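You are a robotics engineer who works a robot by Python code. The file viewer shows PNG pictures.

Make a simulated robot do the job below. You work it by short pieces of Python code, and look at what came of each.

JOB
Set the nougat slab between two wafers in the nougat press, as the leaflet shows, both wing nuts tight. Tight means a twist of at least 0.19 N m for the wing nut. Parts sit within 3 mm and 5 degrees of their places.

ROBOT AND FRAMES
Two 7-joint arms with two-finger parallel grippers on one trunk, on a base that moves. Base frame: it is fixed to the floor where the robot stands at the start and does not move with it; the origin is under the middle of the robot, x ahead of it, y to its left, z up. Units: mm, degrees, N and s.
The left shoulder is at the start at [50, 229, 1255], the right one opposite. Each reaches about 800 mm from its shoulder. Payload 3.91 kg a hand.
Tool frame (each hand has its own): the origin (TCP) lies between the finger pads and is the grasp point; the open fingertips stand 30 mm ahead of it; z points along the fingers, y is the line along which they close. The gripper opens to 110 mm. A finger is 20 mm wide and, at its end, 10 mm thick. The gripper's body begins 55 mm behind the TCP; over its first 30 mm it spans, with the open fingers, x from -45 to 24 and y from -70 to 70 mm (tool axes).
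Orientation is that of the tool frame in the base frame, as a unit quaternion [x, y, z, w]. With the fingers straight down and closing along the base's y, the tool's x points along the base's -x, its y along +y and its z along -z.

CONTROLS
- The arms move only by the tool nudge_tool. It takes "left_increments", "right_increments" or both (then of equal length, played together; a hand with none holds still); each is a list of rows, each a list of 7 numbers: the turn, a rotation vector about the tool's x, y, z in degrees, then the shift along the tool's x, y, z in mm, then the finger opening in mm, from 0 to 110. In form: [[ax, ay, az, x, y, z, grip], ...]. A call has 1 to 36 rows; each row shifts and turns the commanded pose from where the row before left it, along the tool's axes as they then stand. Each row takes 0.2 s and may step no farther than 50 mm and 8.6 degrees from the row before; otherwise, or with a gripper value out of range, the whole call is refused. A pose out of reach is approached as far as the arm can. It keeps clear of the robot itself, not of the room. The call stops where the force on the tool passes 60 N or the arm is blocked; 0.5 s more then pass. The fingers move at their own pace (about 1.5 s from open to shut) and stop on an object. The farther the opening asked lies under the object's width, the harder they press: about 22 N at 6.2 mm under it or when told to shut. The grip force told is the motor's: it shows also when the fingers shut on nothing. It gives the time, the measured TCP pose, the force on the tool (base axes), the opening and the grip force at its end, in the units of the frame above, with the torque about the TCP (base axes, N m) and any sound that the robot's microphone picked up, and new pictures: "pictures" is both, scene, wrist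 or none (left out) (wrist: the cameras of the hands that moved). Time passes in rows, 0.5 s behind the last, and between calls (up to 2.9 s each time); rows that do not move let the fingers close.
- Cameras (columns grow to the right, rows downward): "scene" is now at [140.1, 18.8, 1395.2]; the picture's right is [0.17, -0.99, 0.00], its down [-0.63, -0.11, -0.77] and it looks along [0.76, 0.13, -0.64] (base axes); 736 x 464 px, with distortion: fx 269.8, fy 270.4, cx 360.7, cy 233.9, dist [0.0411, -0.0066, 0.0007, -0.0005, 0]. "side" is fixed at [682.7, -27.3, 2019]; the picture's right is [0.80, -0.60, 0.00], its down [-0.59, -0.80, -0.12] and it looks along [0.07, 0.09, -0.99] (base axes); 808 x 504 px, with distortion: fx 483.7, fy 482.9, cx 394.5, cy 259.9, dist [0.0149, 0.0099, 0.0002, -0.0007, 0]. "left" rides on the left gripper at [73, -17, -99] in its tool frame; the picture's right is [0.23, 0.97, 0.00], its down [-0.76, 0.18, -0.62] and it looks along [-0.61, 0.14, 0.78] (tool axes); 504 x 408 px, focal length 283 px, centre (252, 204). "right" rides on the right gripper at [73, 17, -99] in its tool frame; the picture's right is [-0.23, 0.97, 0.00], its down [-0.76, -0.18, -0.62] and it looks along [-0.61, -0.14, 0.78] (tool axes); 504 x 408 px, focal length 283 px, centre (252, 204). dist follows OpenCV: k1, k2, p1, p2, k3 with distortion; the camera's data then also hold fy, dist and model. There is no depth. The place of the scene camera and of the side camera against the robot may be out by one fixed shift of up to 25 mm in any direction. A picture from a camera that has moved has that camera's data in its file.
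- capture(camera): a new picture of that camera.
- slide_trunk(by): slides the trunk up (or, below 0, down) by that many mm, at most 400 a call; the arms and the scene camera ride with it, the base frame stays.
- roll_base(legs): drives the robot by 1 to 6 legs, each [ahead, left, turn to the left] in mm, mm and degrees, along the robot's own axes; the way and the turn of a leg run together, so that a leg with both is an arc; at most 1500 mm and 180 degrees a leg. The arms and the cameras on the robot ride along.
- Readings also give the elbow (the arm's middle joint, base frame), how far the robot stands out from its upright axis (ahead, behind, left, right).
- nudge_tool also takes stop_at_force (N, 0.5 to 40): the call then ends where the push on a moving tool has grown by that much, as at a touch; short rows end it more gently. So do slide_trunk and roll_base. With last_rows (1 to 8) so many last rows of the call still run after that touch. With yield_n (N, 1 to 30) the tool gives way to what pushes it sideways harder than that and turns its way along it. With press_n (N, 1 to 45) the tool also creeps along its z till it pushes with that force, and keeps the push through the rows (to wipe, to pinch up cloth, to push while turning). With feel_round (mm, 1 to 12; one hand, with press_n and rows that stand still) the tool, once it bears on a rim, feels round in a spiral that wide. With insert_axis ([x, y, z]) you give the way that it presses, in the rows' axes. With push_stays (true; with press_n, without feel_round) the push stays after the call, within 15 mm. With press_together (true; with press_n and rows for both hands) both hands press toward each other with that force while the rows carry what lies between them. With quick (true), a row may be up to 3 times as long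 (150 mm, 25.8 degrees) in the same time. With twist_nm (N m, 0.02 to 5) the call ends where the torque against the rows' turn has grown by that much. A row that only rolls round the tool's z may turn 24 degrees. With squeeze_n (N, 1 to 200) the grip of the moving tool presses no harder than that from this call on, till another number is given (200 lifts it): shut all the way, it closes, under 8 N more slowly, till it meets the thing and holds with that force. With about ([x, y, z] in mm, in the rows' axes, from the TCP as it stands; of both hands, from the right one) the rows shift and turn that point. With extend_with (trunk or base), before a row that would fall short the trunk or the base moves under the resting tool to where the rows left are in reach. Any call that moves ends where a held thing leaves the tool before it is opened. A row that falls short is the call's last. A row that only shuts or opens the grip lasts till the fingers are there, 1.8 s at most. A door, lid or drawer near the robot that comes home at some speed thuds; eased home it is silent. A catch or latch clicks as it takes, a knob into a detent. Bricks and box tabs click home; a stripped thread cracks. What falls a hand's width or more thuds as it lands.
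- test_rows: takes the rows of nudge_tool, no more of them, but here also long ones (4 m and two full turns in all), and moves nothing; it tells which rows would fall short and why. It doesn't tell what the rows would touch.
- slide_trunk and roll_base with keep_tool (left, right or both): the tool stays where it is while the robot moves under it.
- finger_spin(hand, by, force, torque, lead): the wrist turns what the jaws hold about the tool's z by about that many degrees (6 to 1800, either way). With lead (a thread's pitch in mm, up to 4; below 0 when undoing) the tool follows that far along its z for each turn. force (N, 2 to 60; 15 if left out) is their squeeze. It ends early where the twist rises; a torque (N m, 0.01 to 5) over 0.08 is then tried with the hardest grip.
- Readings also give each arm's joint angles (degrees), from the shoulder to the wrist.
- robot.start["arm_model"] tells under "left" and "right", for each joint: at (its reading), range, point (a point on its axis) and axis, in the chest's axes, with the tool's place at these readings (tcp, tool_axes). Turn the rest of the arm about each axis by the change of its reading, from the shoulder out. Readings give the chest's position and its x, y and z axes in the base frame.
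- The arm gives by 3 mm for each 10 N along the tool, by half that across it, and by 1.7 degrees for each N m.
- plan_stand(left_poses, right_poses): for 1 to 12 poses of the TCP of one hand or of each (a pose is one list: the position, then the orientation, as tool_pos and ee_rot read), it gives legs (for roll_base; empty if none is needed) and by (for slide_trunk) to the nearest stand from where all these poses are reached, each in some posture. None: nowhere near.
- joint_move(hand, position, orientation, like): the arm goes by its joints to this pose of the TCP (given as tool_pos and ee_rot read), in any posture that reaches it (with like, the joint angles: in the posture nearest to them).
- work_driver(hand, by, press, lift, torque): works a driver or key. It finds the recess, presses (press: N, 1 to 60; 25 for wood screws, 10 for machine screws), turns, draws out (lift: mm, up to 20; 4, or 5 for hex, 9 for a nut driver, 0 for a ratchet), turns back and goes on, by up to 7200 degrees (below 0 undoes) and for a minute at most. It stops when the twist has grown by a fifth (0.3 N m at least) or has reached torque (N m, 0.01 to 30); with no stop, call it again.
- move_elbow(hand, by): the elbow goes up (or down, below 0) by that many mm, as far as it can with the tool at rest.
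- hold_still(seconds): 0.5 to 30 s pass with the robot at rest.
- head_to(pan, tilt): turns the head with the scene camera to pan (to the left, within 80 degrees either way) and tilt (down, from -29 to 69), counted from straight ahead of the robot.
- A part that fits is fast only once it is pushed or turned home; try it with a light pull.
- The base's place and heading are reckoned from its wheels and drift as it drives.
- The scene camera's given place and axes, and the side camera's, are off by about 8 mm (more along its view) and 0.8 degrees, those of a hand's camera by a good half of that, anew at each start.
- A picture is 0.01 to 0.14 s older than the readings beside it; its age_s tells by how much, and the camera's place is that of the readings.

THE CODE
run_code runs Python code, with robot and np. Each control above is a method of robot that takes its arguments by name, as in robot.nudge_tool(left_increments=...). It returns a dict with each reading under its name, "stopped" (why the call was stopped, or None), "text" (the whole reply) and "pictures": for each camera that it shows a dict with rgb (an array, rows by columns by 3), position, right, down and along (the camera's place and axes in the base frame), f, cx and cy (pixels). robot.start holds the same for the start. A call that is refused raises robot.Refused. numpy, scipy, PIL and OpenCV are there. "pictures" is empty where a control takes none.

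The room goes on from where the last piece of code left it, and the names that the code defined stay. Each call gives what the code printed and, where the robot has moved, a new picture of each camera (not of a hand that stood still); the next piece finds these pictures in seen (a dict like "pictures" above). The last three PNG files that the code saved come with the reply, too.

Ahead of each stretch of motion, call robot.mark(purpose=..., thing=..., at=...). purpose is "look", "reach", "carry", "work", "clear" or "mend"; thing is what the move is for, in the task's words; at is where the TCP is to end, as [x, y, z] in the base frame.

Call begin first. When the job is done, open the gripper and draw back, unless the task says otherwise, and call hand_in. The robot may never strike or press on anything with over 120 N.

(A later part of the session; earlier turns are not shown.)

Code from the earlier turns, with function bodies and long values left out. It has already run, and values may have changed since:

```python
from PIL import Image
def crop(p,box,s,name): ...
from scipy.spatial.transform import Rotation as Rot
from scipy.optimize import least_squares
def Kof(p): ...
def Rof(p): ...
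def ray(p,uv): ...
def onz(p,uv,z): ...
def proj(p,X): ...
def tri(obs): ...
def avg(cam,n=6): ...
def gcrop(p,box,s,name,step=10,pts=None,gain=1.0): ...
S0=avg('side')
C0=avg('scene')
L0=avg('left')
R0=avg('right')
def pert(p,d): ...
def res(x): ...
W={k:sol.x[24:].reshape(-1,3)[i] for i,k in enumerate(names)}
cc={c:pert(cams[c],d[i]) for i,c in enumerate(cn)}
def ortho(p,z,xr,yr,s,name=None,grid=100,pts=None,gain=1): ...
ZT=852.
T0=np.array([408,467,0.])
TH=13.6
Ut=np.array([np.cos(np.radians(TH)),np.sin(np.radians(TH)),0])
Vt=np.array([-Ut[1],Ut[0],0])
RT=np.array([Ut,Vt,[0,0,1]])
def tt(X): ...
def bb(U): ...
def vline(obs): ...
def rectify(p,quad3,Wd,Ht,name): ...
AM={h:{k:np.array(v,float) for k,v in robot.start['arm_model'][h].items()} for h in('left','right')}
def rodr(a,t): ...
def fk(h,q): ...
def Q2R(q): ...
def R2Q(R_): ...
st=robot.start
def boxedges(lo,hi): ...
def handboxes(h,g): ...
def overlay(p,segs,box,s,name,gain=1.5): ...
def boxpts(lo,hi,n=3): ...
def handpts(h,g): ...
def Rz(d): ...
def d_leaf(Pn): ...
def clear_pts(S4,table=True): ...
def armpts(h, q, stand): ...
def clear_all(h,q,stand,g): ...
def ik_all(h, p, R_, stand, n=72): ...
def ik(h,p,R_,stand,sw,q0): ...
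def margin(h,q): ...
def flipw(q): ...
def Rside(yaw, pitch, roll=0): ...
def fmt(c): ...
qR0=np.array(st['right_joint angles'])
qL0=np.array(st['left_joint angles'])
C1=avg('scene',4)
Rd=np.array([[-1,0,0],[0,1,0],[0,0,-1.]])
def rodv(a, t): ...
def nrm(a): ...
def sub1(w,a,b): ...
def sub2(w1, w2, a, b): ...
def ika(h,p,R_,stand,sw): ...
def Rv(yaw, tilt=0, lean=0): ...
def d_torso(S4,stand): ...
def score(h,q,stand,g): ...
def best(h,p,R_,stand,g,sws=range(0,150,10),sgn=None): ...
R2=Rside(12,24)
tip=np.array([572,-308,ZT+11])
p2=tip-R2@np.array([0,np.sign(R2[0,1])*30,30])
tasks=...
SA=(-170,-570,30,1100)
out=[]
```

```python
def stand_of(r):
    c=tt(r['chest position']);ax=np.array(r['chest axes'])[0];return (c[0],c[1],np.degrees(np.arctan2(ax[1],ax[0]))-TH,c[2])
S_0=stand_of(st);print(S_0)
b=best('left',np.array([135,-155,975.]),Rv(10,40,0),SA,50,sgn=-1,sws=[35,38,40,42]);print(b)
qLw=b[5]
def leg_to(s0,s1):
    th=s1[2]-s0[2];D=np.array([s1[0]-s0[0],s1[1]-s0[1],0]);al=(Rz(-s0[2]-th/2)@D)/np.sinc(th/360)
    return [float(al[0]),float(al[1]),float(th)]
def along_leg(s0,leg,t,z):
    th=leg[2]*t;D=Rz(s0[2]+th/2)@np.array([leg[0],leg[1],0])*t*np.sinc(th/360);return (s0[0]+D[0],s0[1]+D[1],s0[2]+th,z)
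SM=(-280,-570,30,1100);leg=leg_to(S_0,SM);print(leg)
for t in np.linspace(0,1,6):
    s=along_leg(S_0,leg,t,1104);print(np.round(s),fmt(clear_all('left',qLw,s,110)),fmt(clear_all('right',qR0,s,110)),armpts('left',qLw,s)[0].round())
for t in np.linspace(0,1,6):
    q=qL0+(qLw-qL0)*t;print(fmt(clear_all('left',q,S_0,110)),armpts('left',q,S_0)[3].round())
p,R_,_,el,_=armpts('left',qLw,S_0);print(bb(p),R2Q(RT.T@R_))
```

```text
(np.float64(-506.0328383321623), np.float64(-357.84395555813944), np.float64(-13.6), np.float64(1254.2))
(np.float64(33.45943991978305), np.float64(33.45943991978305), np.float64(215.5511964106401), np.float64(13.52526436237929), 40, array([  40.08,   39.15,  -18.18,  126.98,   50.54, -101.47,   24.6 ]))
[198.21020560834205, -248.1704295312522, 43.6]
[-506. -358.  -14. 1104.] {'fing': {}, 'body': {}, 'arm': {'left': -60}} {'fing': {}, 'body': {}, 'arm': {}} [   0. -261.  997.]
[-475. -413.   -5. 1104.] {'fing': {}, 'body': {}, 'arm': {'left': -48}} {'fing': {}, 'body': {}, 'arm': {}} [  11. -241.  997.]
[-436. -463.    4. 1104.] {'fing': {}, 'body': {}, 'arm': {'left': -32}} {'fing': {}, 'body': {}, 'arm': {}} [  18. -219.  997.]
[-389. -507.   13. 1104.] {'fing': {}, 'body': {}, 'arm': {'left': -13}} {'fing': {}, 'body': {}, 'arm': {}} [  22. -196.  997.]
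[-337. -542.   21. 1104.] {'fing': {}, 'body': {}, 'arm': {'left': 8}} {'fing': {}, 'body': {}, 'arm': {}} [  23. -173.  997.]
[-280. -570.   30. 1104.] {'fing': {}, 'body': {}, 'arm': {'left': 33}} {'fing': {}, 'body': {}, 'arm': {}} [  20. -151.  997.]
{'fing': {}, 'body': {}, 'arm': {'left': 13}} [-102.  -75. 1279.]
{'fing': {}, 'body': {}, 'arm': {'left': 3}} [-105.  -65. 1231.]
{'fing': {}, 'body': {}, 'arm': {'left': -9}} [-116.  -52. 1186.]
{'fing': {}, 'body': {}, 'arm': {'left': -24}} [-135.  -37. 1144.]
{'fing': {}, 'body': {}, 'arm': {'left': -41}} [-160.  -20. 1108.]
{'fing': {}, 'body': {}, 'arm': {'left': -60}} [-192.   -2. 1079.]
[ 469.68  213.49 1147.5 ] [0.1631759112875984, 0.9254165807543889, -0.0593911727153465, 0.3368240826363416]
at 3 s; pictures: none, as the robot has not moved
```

```python
SM=(-290,-585,18,1254);leg=leg_to(S_0,SM);print(leg)
ok=True
for t in np.linspace(0,1,11):
    s=along_leg(S_0,leg,t,1254);c=clear_all('left',qL0,s,110)['arm']['left'];print(int(c),end=' ');ok&=c>12
for t in np.linspace(0,1,6):
    q=qL0+(qLw-qL0)*t;print(fmt(clear_all('left',q,SM,110)))
assert ok
robot.mark(purpose='reach',thing='long frame bar',at=[1079,-133,886])
r=robot.roll_base(legs=[leg]);print(r['text']);print(np.round(stand_of(r)))
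```

```text
[209.80255086539205, -238.2902950827706, 31.6]
13 19 25 30 36 42 48 54 59 65 70 {'fing': {}, 'body': {}, 'arm': {}}
{'fing': {}, 'body': {}, 'arm': {}}
{'fing': {}, 'body': {}, 'arm': {'left': 58}}
{'fing': {}, 'body': {}, 'arm': {'left': 55}}
{'fing': {}, 'body': {}, 'arm': {'left': 54}}
{'fing': {}, 'body': {}, 'arm': {'left': 55}}
time: 5.5
left_tool_pos: [592.4, 191.3, 1163.9]
left_ee_rot: [-0.283, 0.959, 0.0, 0.0]
left_wrist_force: [0.7, -0.5, 0.2]
left_torque: [-0.01, 0.0, -0.02]
left_opening: 109.9
left_finger_force: 0.0
left_joint angles: [94.2, 30.5, -77.8, 92.3, 94.3, -104.1, 62.8]
left_elbow: [331.7, 319.8, 1279.2]
right_tool_pos: [602.5, -104.7, 1202.0]
right_ee_rot: [-0.283, 0.959, 0.0, 0.0]
right_wrist_force: [-0.1, -0.5, -0.2]
right_torque: [0.01, -0.02, -0.01]
right_opening: 110.1
right_finger_force: 0.0
right_joint angles: [89.0, 37.4, -59.6, 123.8, -73.0, 114.9, -90.0]
right_elbow: [732.4, -341.0, 1261.2]
trunk travel left (down, up): [-475.0, 28.0]
robot x, y, heading: [257.8, -163.8, 32.9]
stands out: [523.0, 295.0, 436.0, 473.0]
chest position: [257.2, -167.9, 1255.4]
chest axes: [[0.8401, 0.5425, -0.0002], [-0.5425, 0.8401, 0.0002], [0.0003, -0.0001, 1.0]]
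head pan, tilt: [0.0, 48.1]
[-296. -582.   19. 1255.]
at 6 s; pictures: scene, right, left, side
```

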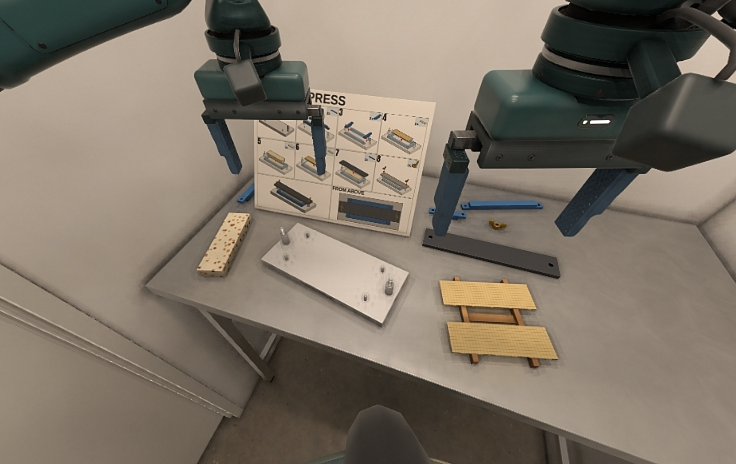

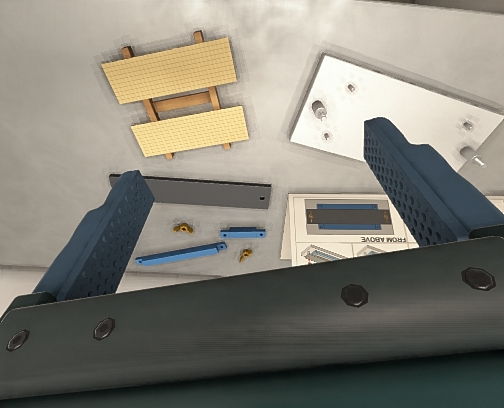

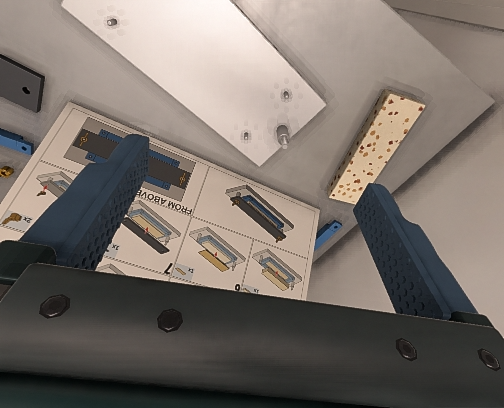

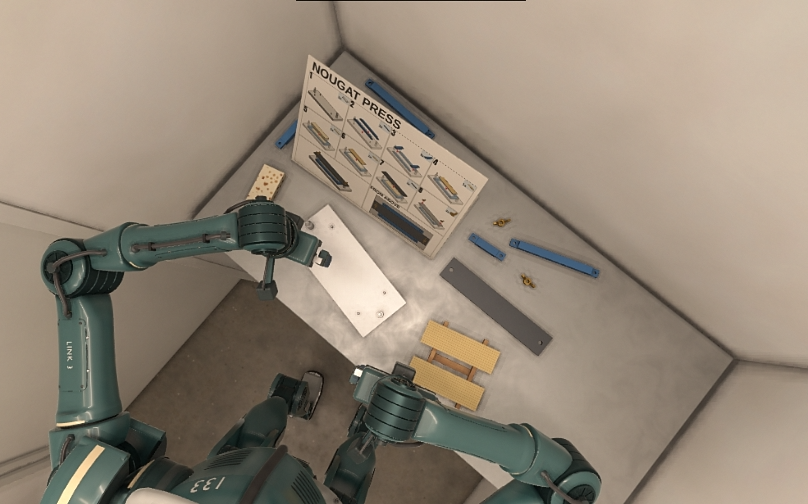

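```python
SN={}
def snap(name,cam,r,n=3):
    p=avg(cam,n); p['cam']=cam
    if cam in('left','right'):
        p['tp']=np.array(r[cam+'_tool_pos']);p['tR']=Q2R(r[cam+'_ee_rot']);p['g']=r[cam+'_opening']
    p['stand']=stand_of(r);SN[name]=p;return p
for nm,p,cam in(('L0',L0,'left'),('R0',R0,'right')):
    p.update(cam=cam,tp=np.array(st[cam+'_tool_pos']),tR=Q2R(st[cam+'_ee_rot']),g=110,stand=S_0);SN[nm]=p
SN['S0']=S0;SN['C0']=C0;SN['C1']=C1
for nm,cam in(('R1','right'),('L1','left'),('C2','scene'),('S1','side')): snap(nm,cam,r)
for nm in('L0','L1','R0','R1'):
    p=SN[nm];print(nm,p['tR'].T@(p['position']-p['tp']),(Rof(p)@p['tR']).round(4).tolist())
def brief(r,hs=('left','right')):
    print('t',r['time'],'stopped',r['stopped'],'stand',np.round(stand_of(r),1))
    for h in hs:
        print(h,'tcpT',tt(r[h+'_tool_pos']).round(1),'q',r[h+'_joint angles'],'elbowT',tt(r[h+'_elbow']).round(),'open',r[h+'_opening'],'gf',r[h+'_finger_force'],'F',r[h+'_wrist_force'],'M',r[h+'_torque'])
    ex=[l for l in r['text'].split('\n') if not l.startswith(('time','left_','right_','trunk t','robot x','stands out','chest','head pan'))]
    if ex: print(ex)
s=stand_of(r);p,R_,_,el,_=armpts('left',qLw,s)
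robot.mark(purpose='reach',thing='short frame bar',at=list(bb(p)))
r=robot.joint_move(hand='left',position=list(bb(p)),orientation=R2Q(RT.T@R_),like=list(qLw));brief(r,['left'])
robot.mark(purpose='reach',thing='long frame bar',at=[1079,-133,886])
r=robot.slide_trunk(by=-150);brief(r);print(r['stands out'])
```

```text
L0 [ 73.8 -15.3 -96.4] [[0.2276, 0.9737, 0.0012], [-0.7615, 0.1787, -0.6231], [-0.607, 0.1409, 0.7822]]
L1 [ 74.38 -16.69 -99.3 ] [[0.2276, 0.9738, 0.0003], [-0.7609, 0.178, -0.6239], [-0.6076, 0.1419, 0.7814]]
R0 [ 75.4   17.1  -97.75] [[-0.2277, 0.9737, 0.0001], [-0.7598, -0.1776, -0.6254], [-0.609, -0.1426, 0.7803]]
R1 [ 72.59  17.39 -98.2 ] [[-0.2278, 0.9737, -0.0015], [-0.7608, -0.1789, -0.6238], [-0.6076, -0.141, 0.7816]]
t 7.3 stopped None stand [-297.2 -584.    19.3 1256. ]
left tcpT [  77.3 -226.8 1148. ] q [57.3, 58.8, -43.9, 127.0, 61.6, -81.6, 37.0] elbowT [-266.  -57. 1175.] open 109.9 gf 0.0 F [-0.3, 0.2, 0.9] M [0.0, 0.01, -0.03]
t 9.7 stopped None stand [-297.3 -584.1   19.3 1106.6]
left tcpT [  78.1 -225.8  998.7] q [57.4, 58.5, -43.5, 126.8, 61.8, -82.2, 37.0] elbowT [-263.  -58. 1024.] open 109.9 gf 0.2 F [0.6, -0.7, 0.0] M [0.02, 0.01, -0.01]
right tcpT [  56.8 -601.8 1051.6] q [88.9, 37.4, -59.5, 123.8, -73.1, 114.9, -90.0] elbowT [ 123. -864. 1112.] open 110.1 gf 0.1 F [-0.1, -0.7, -0.2] M [-0.01, 0.0, 0.02]
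[517.0, 295.0, 558.0, 473.0]
at 10 s; pictures: scene, right, left, side
```

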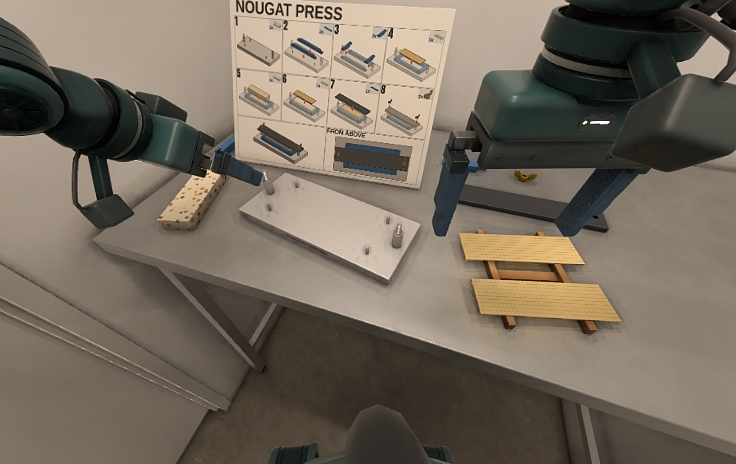

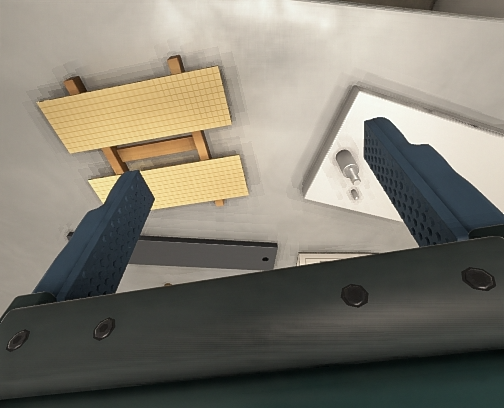

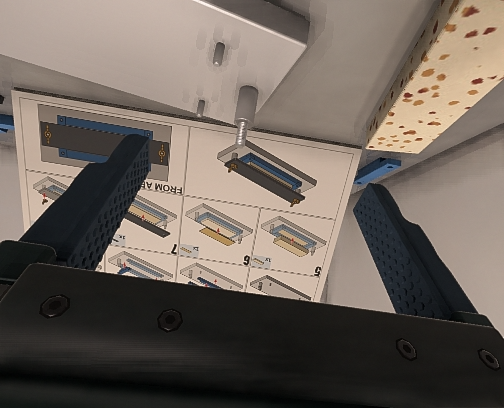

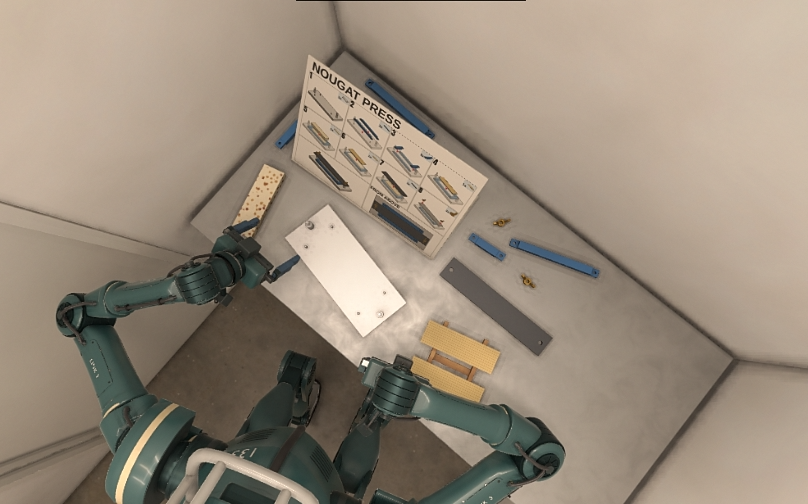

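```python
for nm,cam in(('R2','right'),('L2','left'),('C3','scene')): snap(nm,cam,r,5)
robot.mark(purpose='reach',thing='short frame bar',at=list(r['left_tool_pos']))
r=robot.move_elbow(hand='left',by=-105);brief(r,['left']);print(r['stands out'])
snap('S2','side',r)
gcrop(SN['S2'],(150,320,450,504),4.5,'a.png',step=20,gain=1.8)
crop(SN['C3'],(222,0,462,195),6,'b.png')
Image.fromarray(np.clip(SN['L2']['rgb'][::-1,::-1]*1.3,0,255).astype(np.uint8)).crop((80,95,504,408)).resize((424*3,313*3),Image.BICUBIC).save('c.png')
```

```text
t 11.1 stopped None stand [-297.7 -582.1   19.3 1105.1]
left tcpT [  77.6 -224.9  997.8] q [38.7, 35.7, -15.3, 126.8, 48.3, -104.2, 21.8] elbowT [-217. -129.  917.] open 109.9 gf 0.1 F [0.9, 0.4, 0.3] M [0.03, 0.01, 0.0]
[517.0, 295.0, 476.0, 473.0]
at 11 s; pictures: scene, side, a.png, b.png, c.png
```

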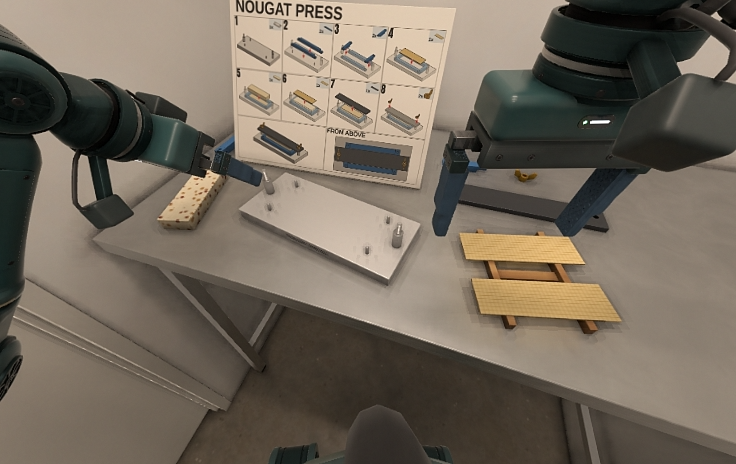

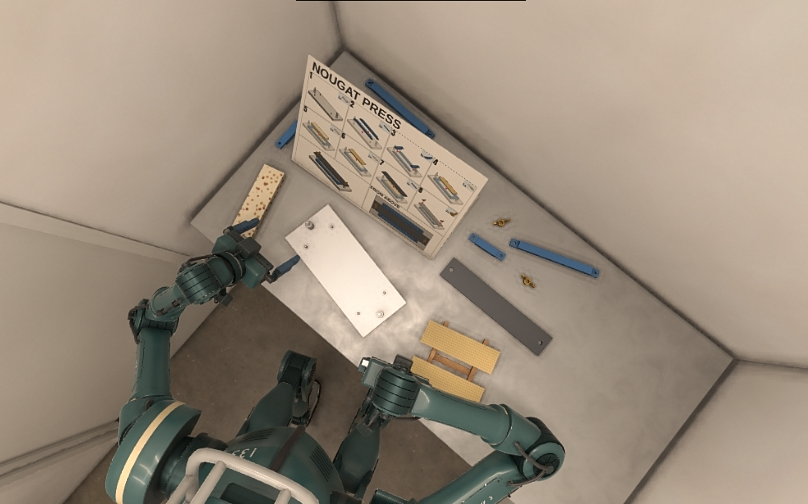

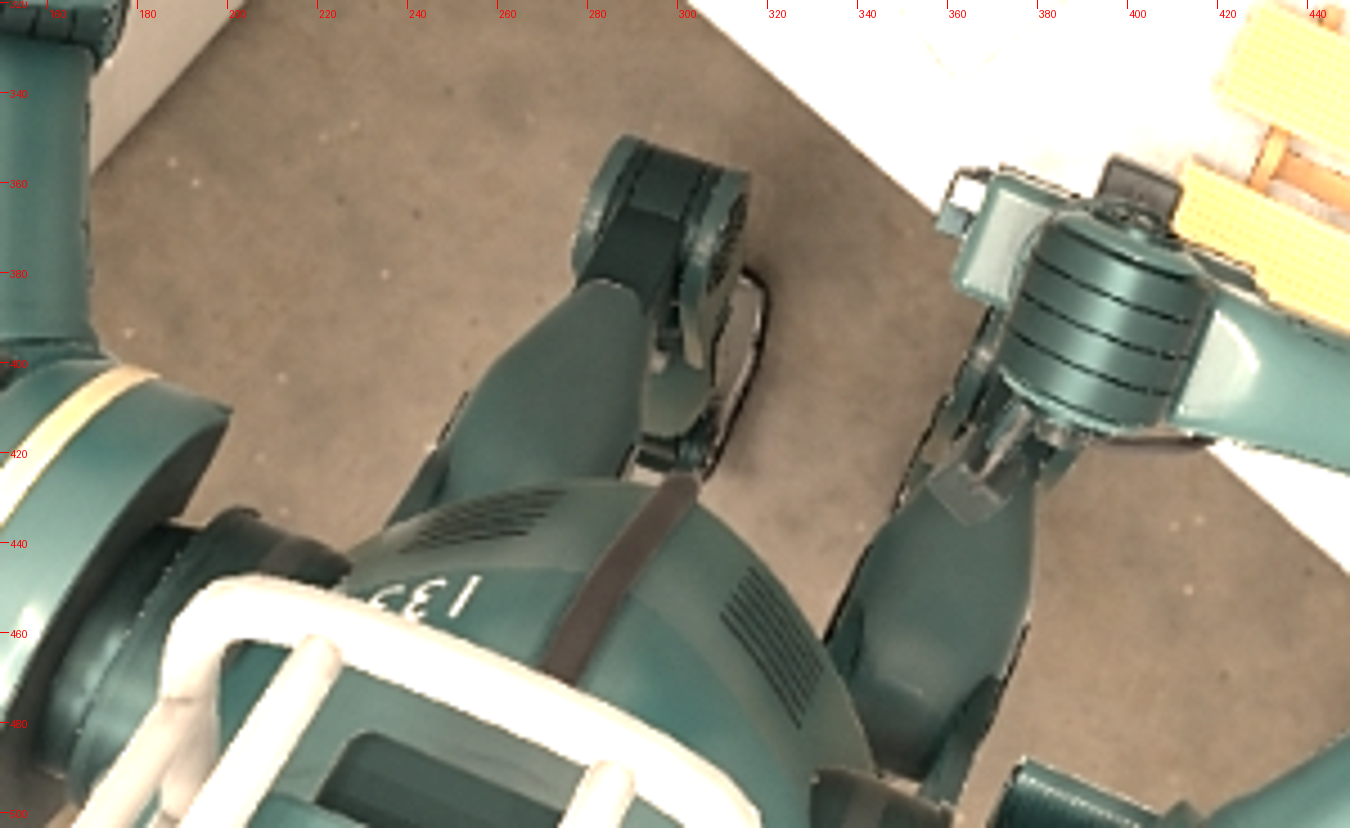

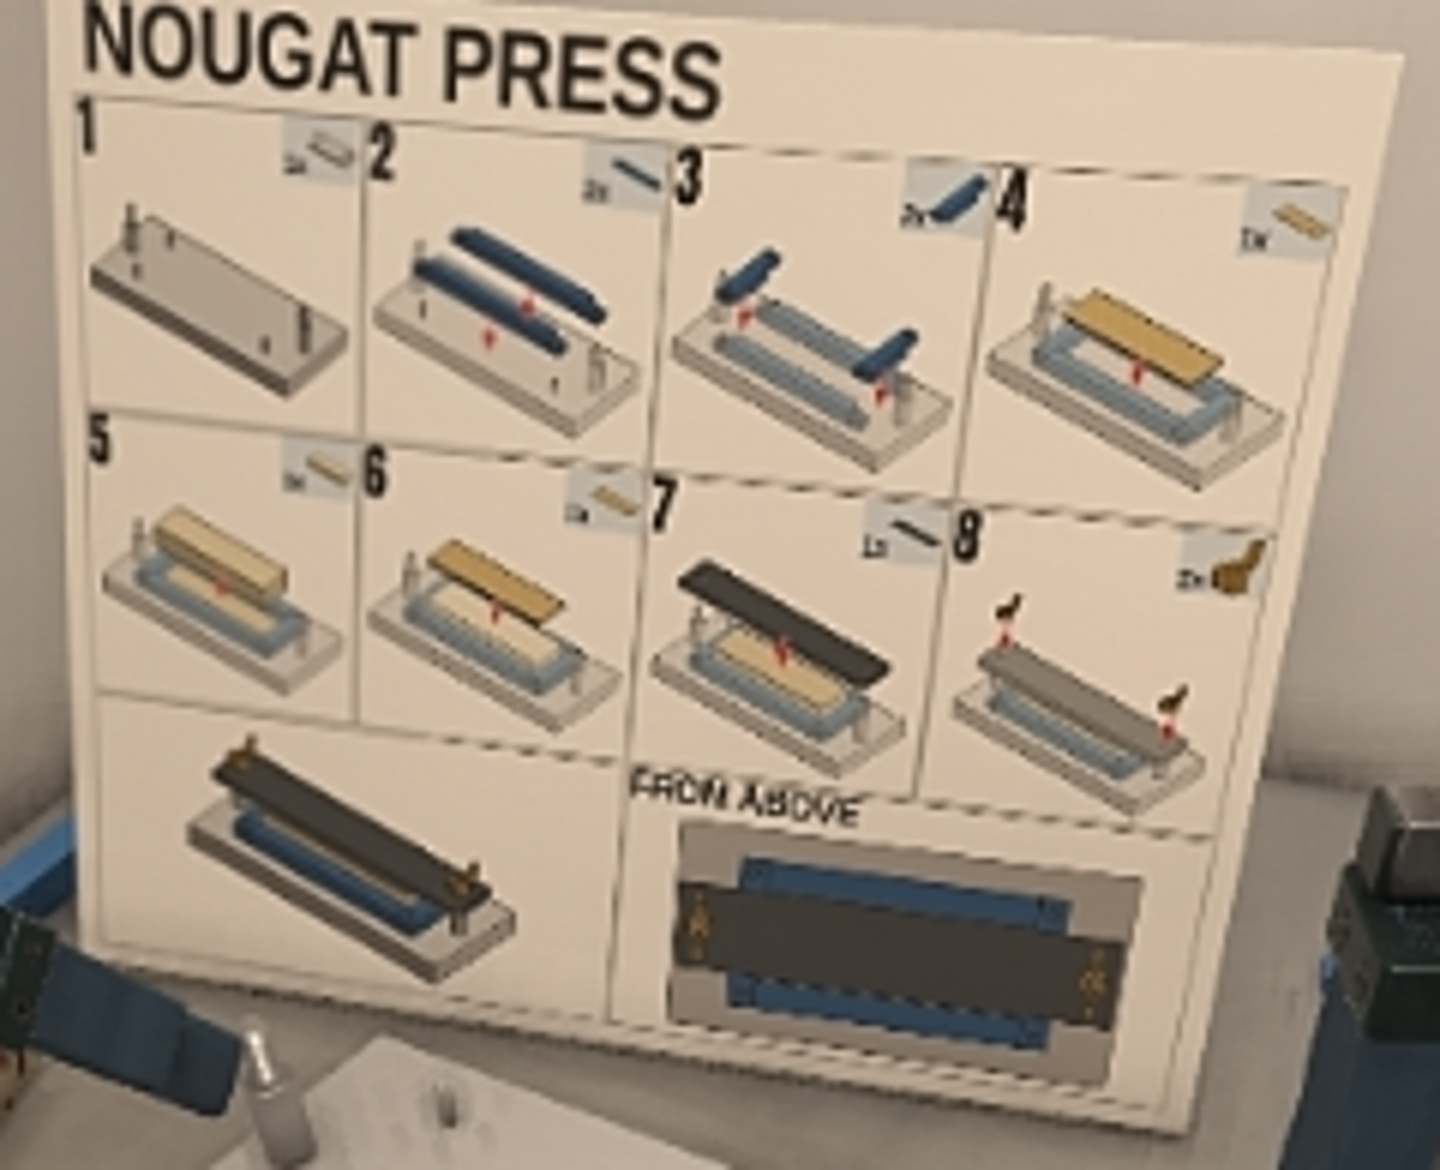

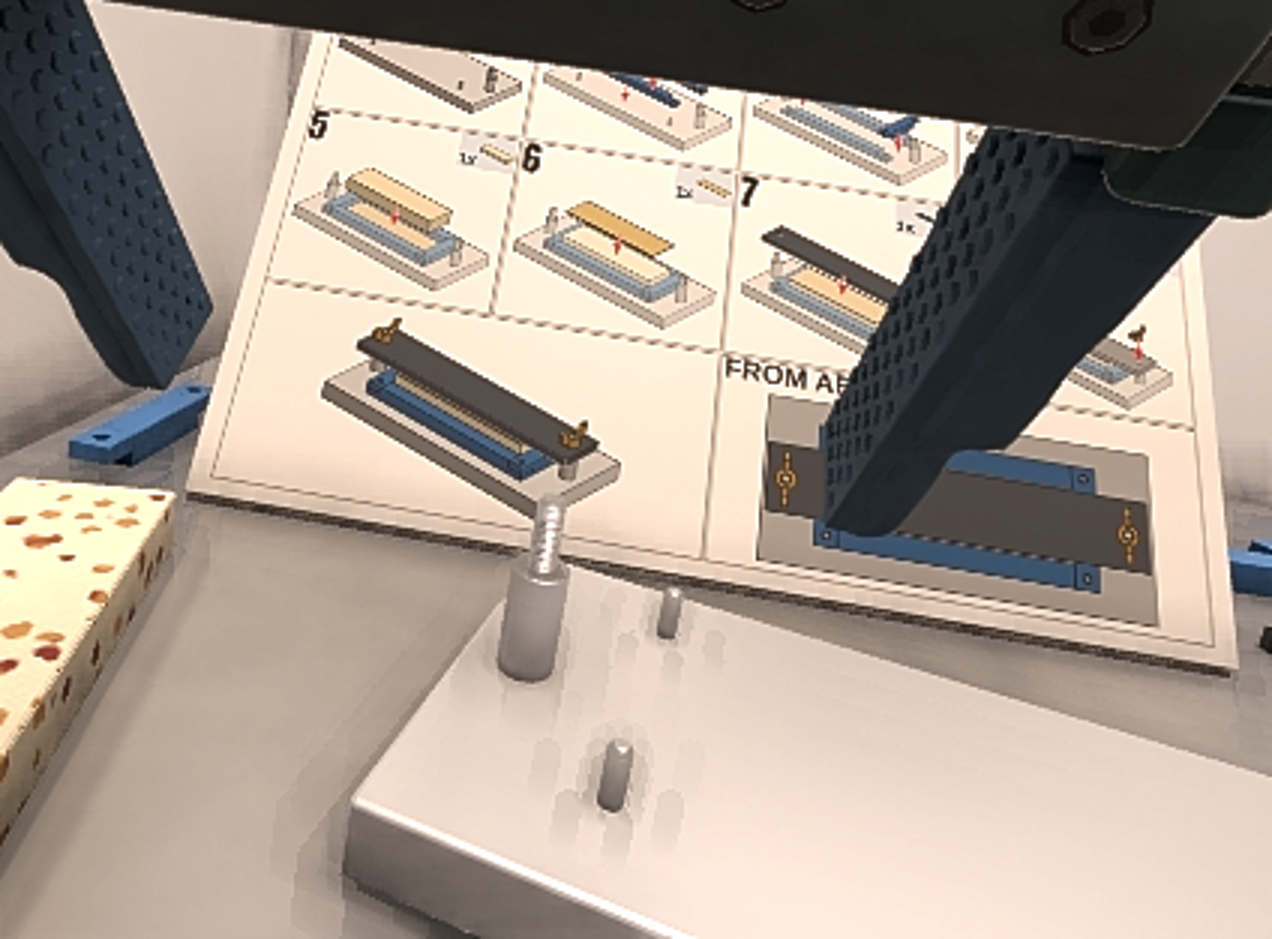

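```python
s=stand_of(r)
def rel(X,s): 
    d=tt(X);return np.r_[(Rz(-s[2])@np.array([d[0]-s[0],d[1]-s[1],0]))[:2],d[2]]
def ony(p,uv,s,y):
    o,v=ray(p,uv);a=rel(o,s);b=rel(o+v*1000,s);t=(y-a[1])/(b[1]-a[1]);return a+(b-a)*t
for nm,uv in[('chest front',(303,425)),('chest right',(330,455)),('chest right2',(343,487)),('Rthigh outer',(378,455)),('Rfork tip',(372,470)),('Rfork',(360,497))]:
    print(nm,[rel(onz(cc['S'],uv,z),s).round() for z in(650,750,830,1050)])
for nm,uv in[('Lknee',(296,362)),('Lthigh',(272,415)),('Lthigh top',(283,385))]: print(nm,ony(cc['S'],uv,s,129).round())
gcrop(SN['S1'],(170,340,430,504),5,'a.png',step=20,gain=1.8)
s1=SN['S1']['stand']
segs=[]
for y in(129,-129):
    for z in(700,800,900):
        P_=[bb(np.array([s1[0],s1[1],0])+Rz(s1[2])@np.array([x,y,z])) for x in(0,100)];segs.append(P_)
        print(y,z,proj(cc['S'],P_).round().tolist())
```

```text
chest front [array([ 68.,  26., 650.]), array([ 95.,  16., 750.]), array([117.,   7., 830.]), array([ 178.,  -16., 1050.])]
chest right [array([ 21., -73., 650.]), array([ 52., -77., 750.]), array([ 76., -79., 830.]), array([ 144.,  -86., 1050.])]
chest right2 [array([ -44., -137.,  650.]), array([  -8., -136.,  750.]), array([  20., -135.,  830.]), array([  99., -132., 1050.])]
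Rthigh outer [array([  68., -196.,  650.]), array([  96., -191.,  750.]), array([ 118., -186.,  830.]), array([ 178., -174., 1050.])]
Rfork tip [array([  26., -195.,  650.]), array([  56., -190.,  750.]), array([  81., -185.,  830.]), array([ 148., -173., 1050.])]
Rfork [array([ -51., -190.,  650.]), array([ -15., -185.,  750.]), array([  14., -181.,  830.]), array([  93., -169., 1050.])]
Lknee [200. 129. 532.]
Lthigh [ 42. 129. 578.]
Lthigh top [136. 129. 595.]
129 700 [[254.0, 439.0], [269.0, 403.0]]
129 800 [[242.0, 449.0], [258.0, 410.0]]
129 900 [[227.0, 462.0], [245.0, 419.0]]
-129 700 [[344.0, 475.0], [358.0, 439.0]]
-129 800 [[339.0, 489.0], [355.0, 449.0]]
-129 900 [[334.0, 505.0], [350.0, 461.0]]
at 11 s; pictures: a.png
```

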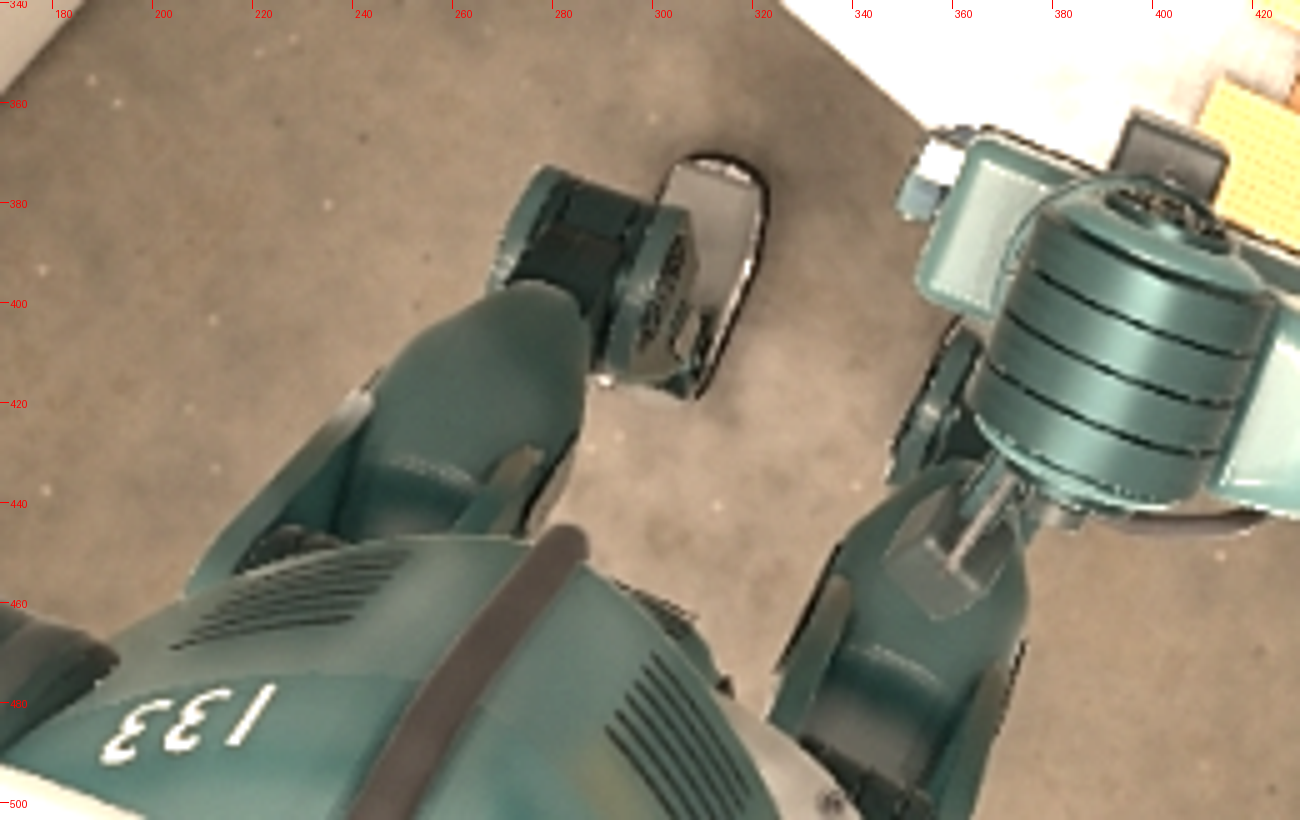

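```python
SA=(-160,-570,30,1105);s=stand_of(r);leg=leg_to(s,SA);print(leg)
qL=np.array(r['left_joint angles']);qR=np.array(r['right_joint angles'])
for t in np.linspace(0,1,4):
    s_=along_leg(s,leg,t,1105);print(fmt(clear_all('left',qL,s_,110)),fmt(clear_all('right',qR,s_,110)))
robot.mark(purpose='reach',thing='long frame bar',at=[1079,-133,886])
r=robot.roll_base(legs=[leg]);brief(r)
for nm,cam in(('R3','right'),('L3','left'),('C4','scene'),('S3','side')): snap(nm,cam,r,4)
keys=['NL','NR','FR','FL','plH1','plH2','sb1','sb2','lb1','lb2','w1a','w1d','leafBR','leafTR']
gcrop(SN['R3'],(0,0,504,408),2.5,'a.png',step=20,pts=proj(pert(SN['R3'],np.zeros(6)),[W[k] for k in keys]))
```

```text
[130.4322842210234, -46.46482683747029, 10.731543180890263]
{'fing': {}, 'body': {}, 'arm': {}} {'fing': {}, 'body': {}, 'arm': {}}
{'fing': {}, 'body': {}, 'arm': {'left': 58}} {'fing': {}, 'body': {}, 'arm': {}}
{'fing': {}, 'body': {}, 'arm': {'left': 51}} {'fing': {}, 'body': {}, 'arm': {}}
{'fing': {}, 'body': {}, 'arm': {'left': 44}} {'fing': {}, 'body': {}, 'arm': {}}
t 16.8 stopped stopped in leg 1: the robot was blocked (the scanner: something stands in the base's way); the commanded pose is now the measured one stand [-182.3 -574.2   28.5 1105.7]
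left tcpT [ 128.8 -161.   997.8] q [38.8, 35.8, -15.4, 126.8, 48.3, -104.2, 21.9] elbowT [-181. -112.  918.] open 109.9 gf 0.0 F [-0.2, 0.3, -0.4] M [-0.03, 0.0, 0.02]
right tcpT [ 168.1 -536.4 1052.6] q [88.9, 37.4, -59.5, 123.8, -73.0, 114.9, -90.0] elbowT [ 281. -780. 1110.] open 110.1 gf 0.1 F [0.4, -0.4, -0.3] M [-0.05, -0.01, -0.01]
['stops so far: 1', "stopped in leg 1: the robot was blocked (the scanner: something stands in the base's way); the commanded pose is now the measured one"]
at 17 s; pictures: scene, right, left, side, a.png
```

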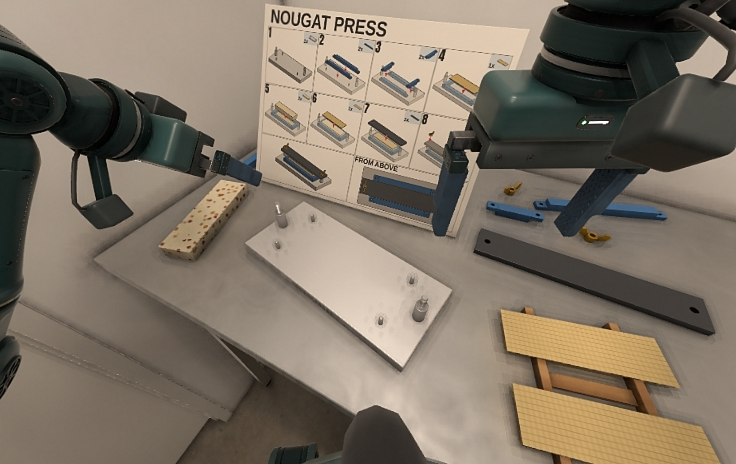

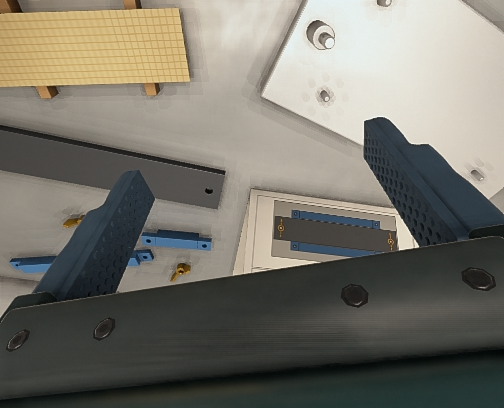

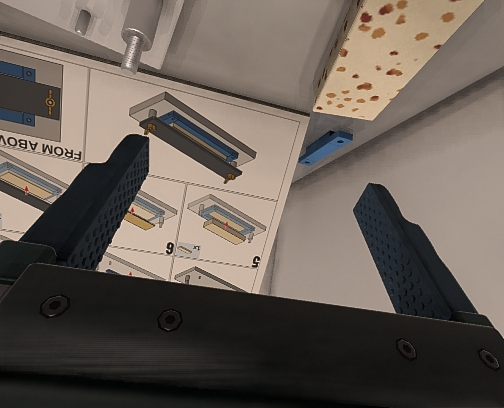

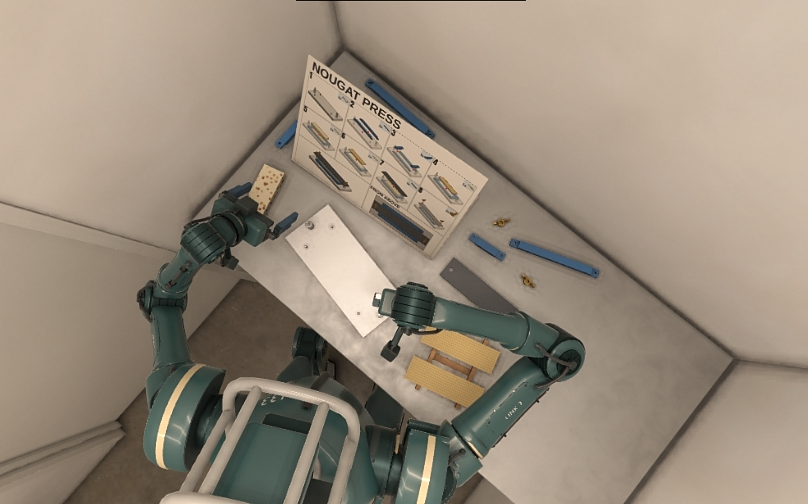

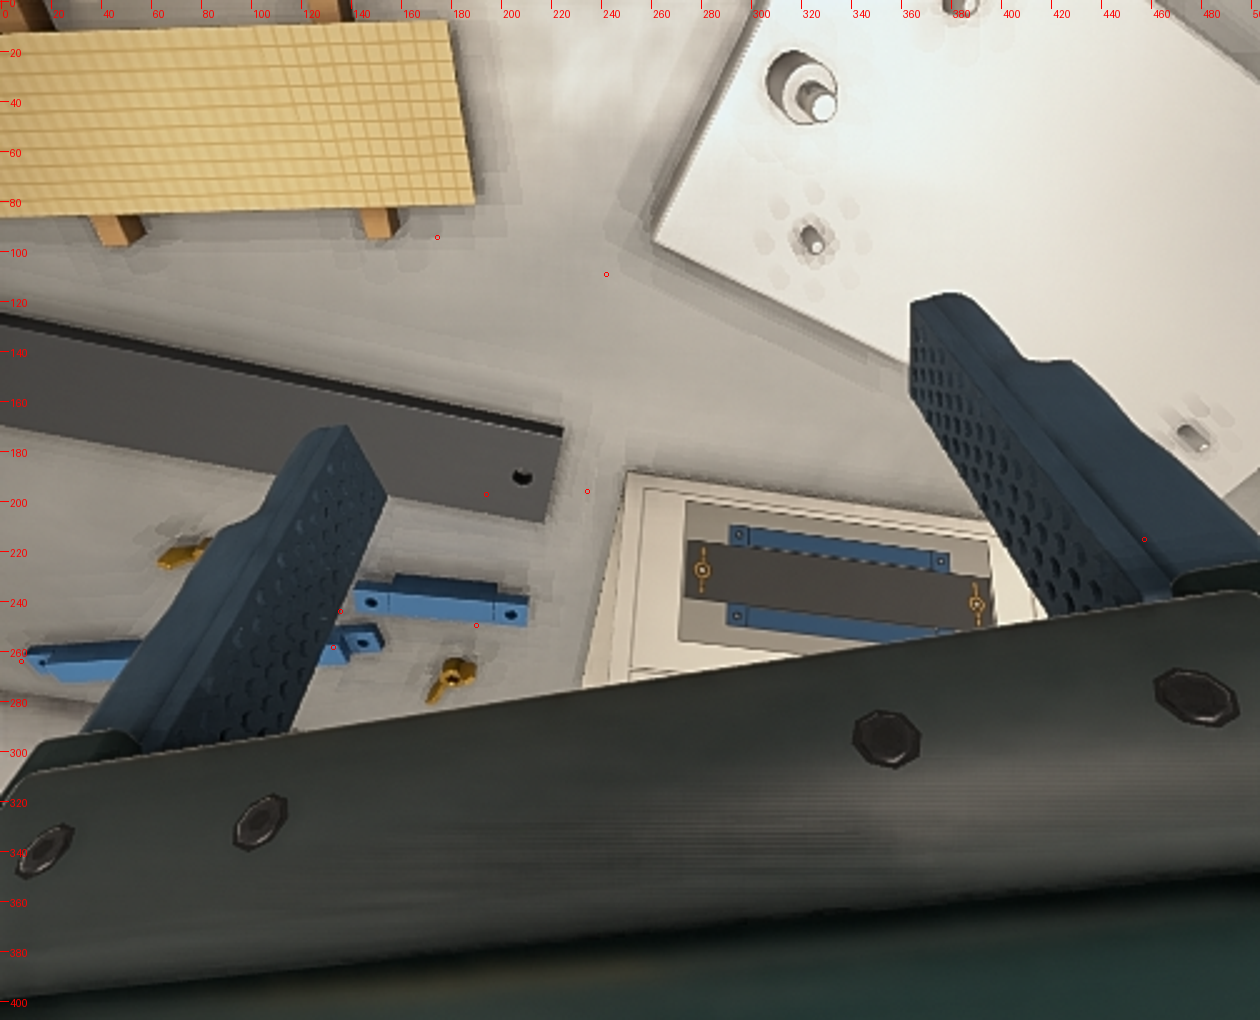

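```python
WT={k:tt(v) for k,v in W.items()}
REG0=(T0.copy(),TH)
def setreg(T0_,TH_):
    global T0,TH,Ut,Vt,RT
    T0=np.array([T0_[0],T0_[1],0.]);TH=float(TH_);Ut=np.array([np.cos(np.radians(TH)),np.sin(np.radians(TH)),0]);Vt=np.array([-Ut[1],Ut[0],0]);RT=np.array([Ut,Vt,[0,0,1]])
o3={'FR':(261,95.5),'plH1':(208.3,190.2),'sb1':(204,245),'sb2':(148,240.2),'lb1':(144.6,256.7),'lb2':(16,264.5),'w1a':(189.3,81),'w1b':(178.7,7.6),'leafBR':(249.5,187.5),'plA':(224.6,173.5),'plB':(217.5,208.5)}
def f(x):
    setreg(x[:2],x[2]);return np.concatenate([proj(SN['R3'],bb(WT[k]))[0]-uv for k,uv in o3.items()])
so=least_squares(f,[408,467,13.6]);print(so.x,so.fun.round(1));setreg(so.x[:2],so.x[2]);print(np.round(stand_of(r),1))
allp=bb(np.array(list(WT.values())))
gcrop(SN['C4'],(140,0,736,464),2.3,'a.png',step=20,pts=proj(SN['C4'],allp))
gcrop(SN['S3'],(130,290,500,504),3.8,'b.png',step=20,gain=1.5)
gcrop(SN['L3'],(0,0,504,300),2.5,'c.png',step=20,pts=proj(SN['L3'],allp),gain=1.4)
```

```text
[380.18 470.08  14.57] [-1.5  0.2 -0.4 -0.7 -0.8 -0.7  0.1 -1.4  0.1 -2.4  3.2 -3.   0.5  0.8  0.3  1.3 -0.5  0.4  1.2 -0.  -1.4 -1. ]
[-165.9 -581.    27.6 1105.7]
at 17 s; pictures: a.png, b.png, c.png
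```

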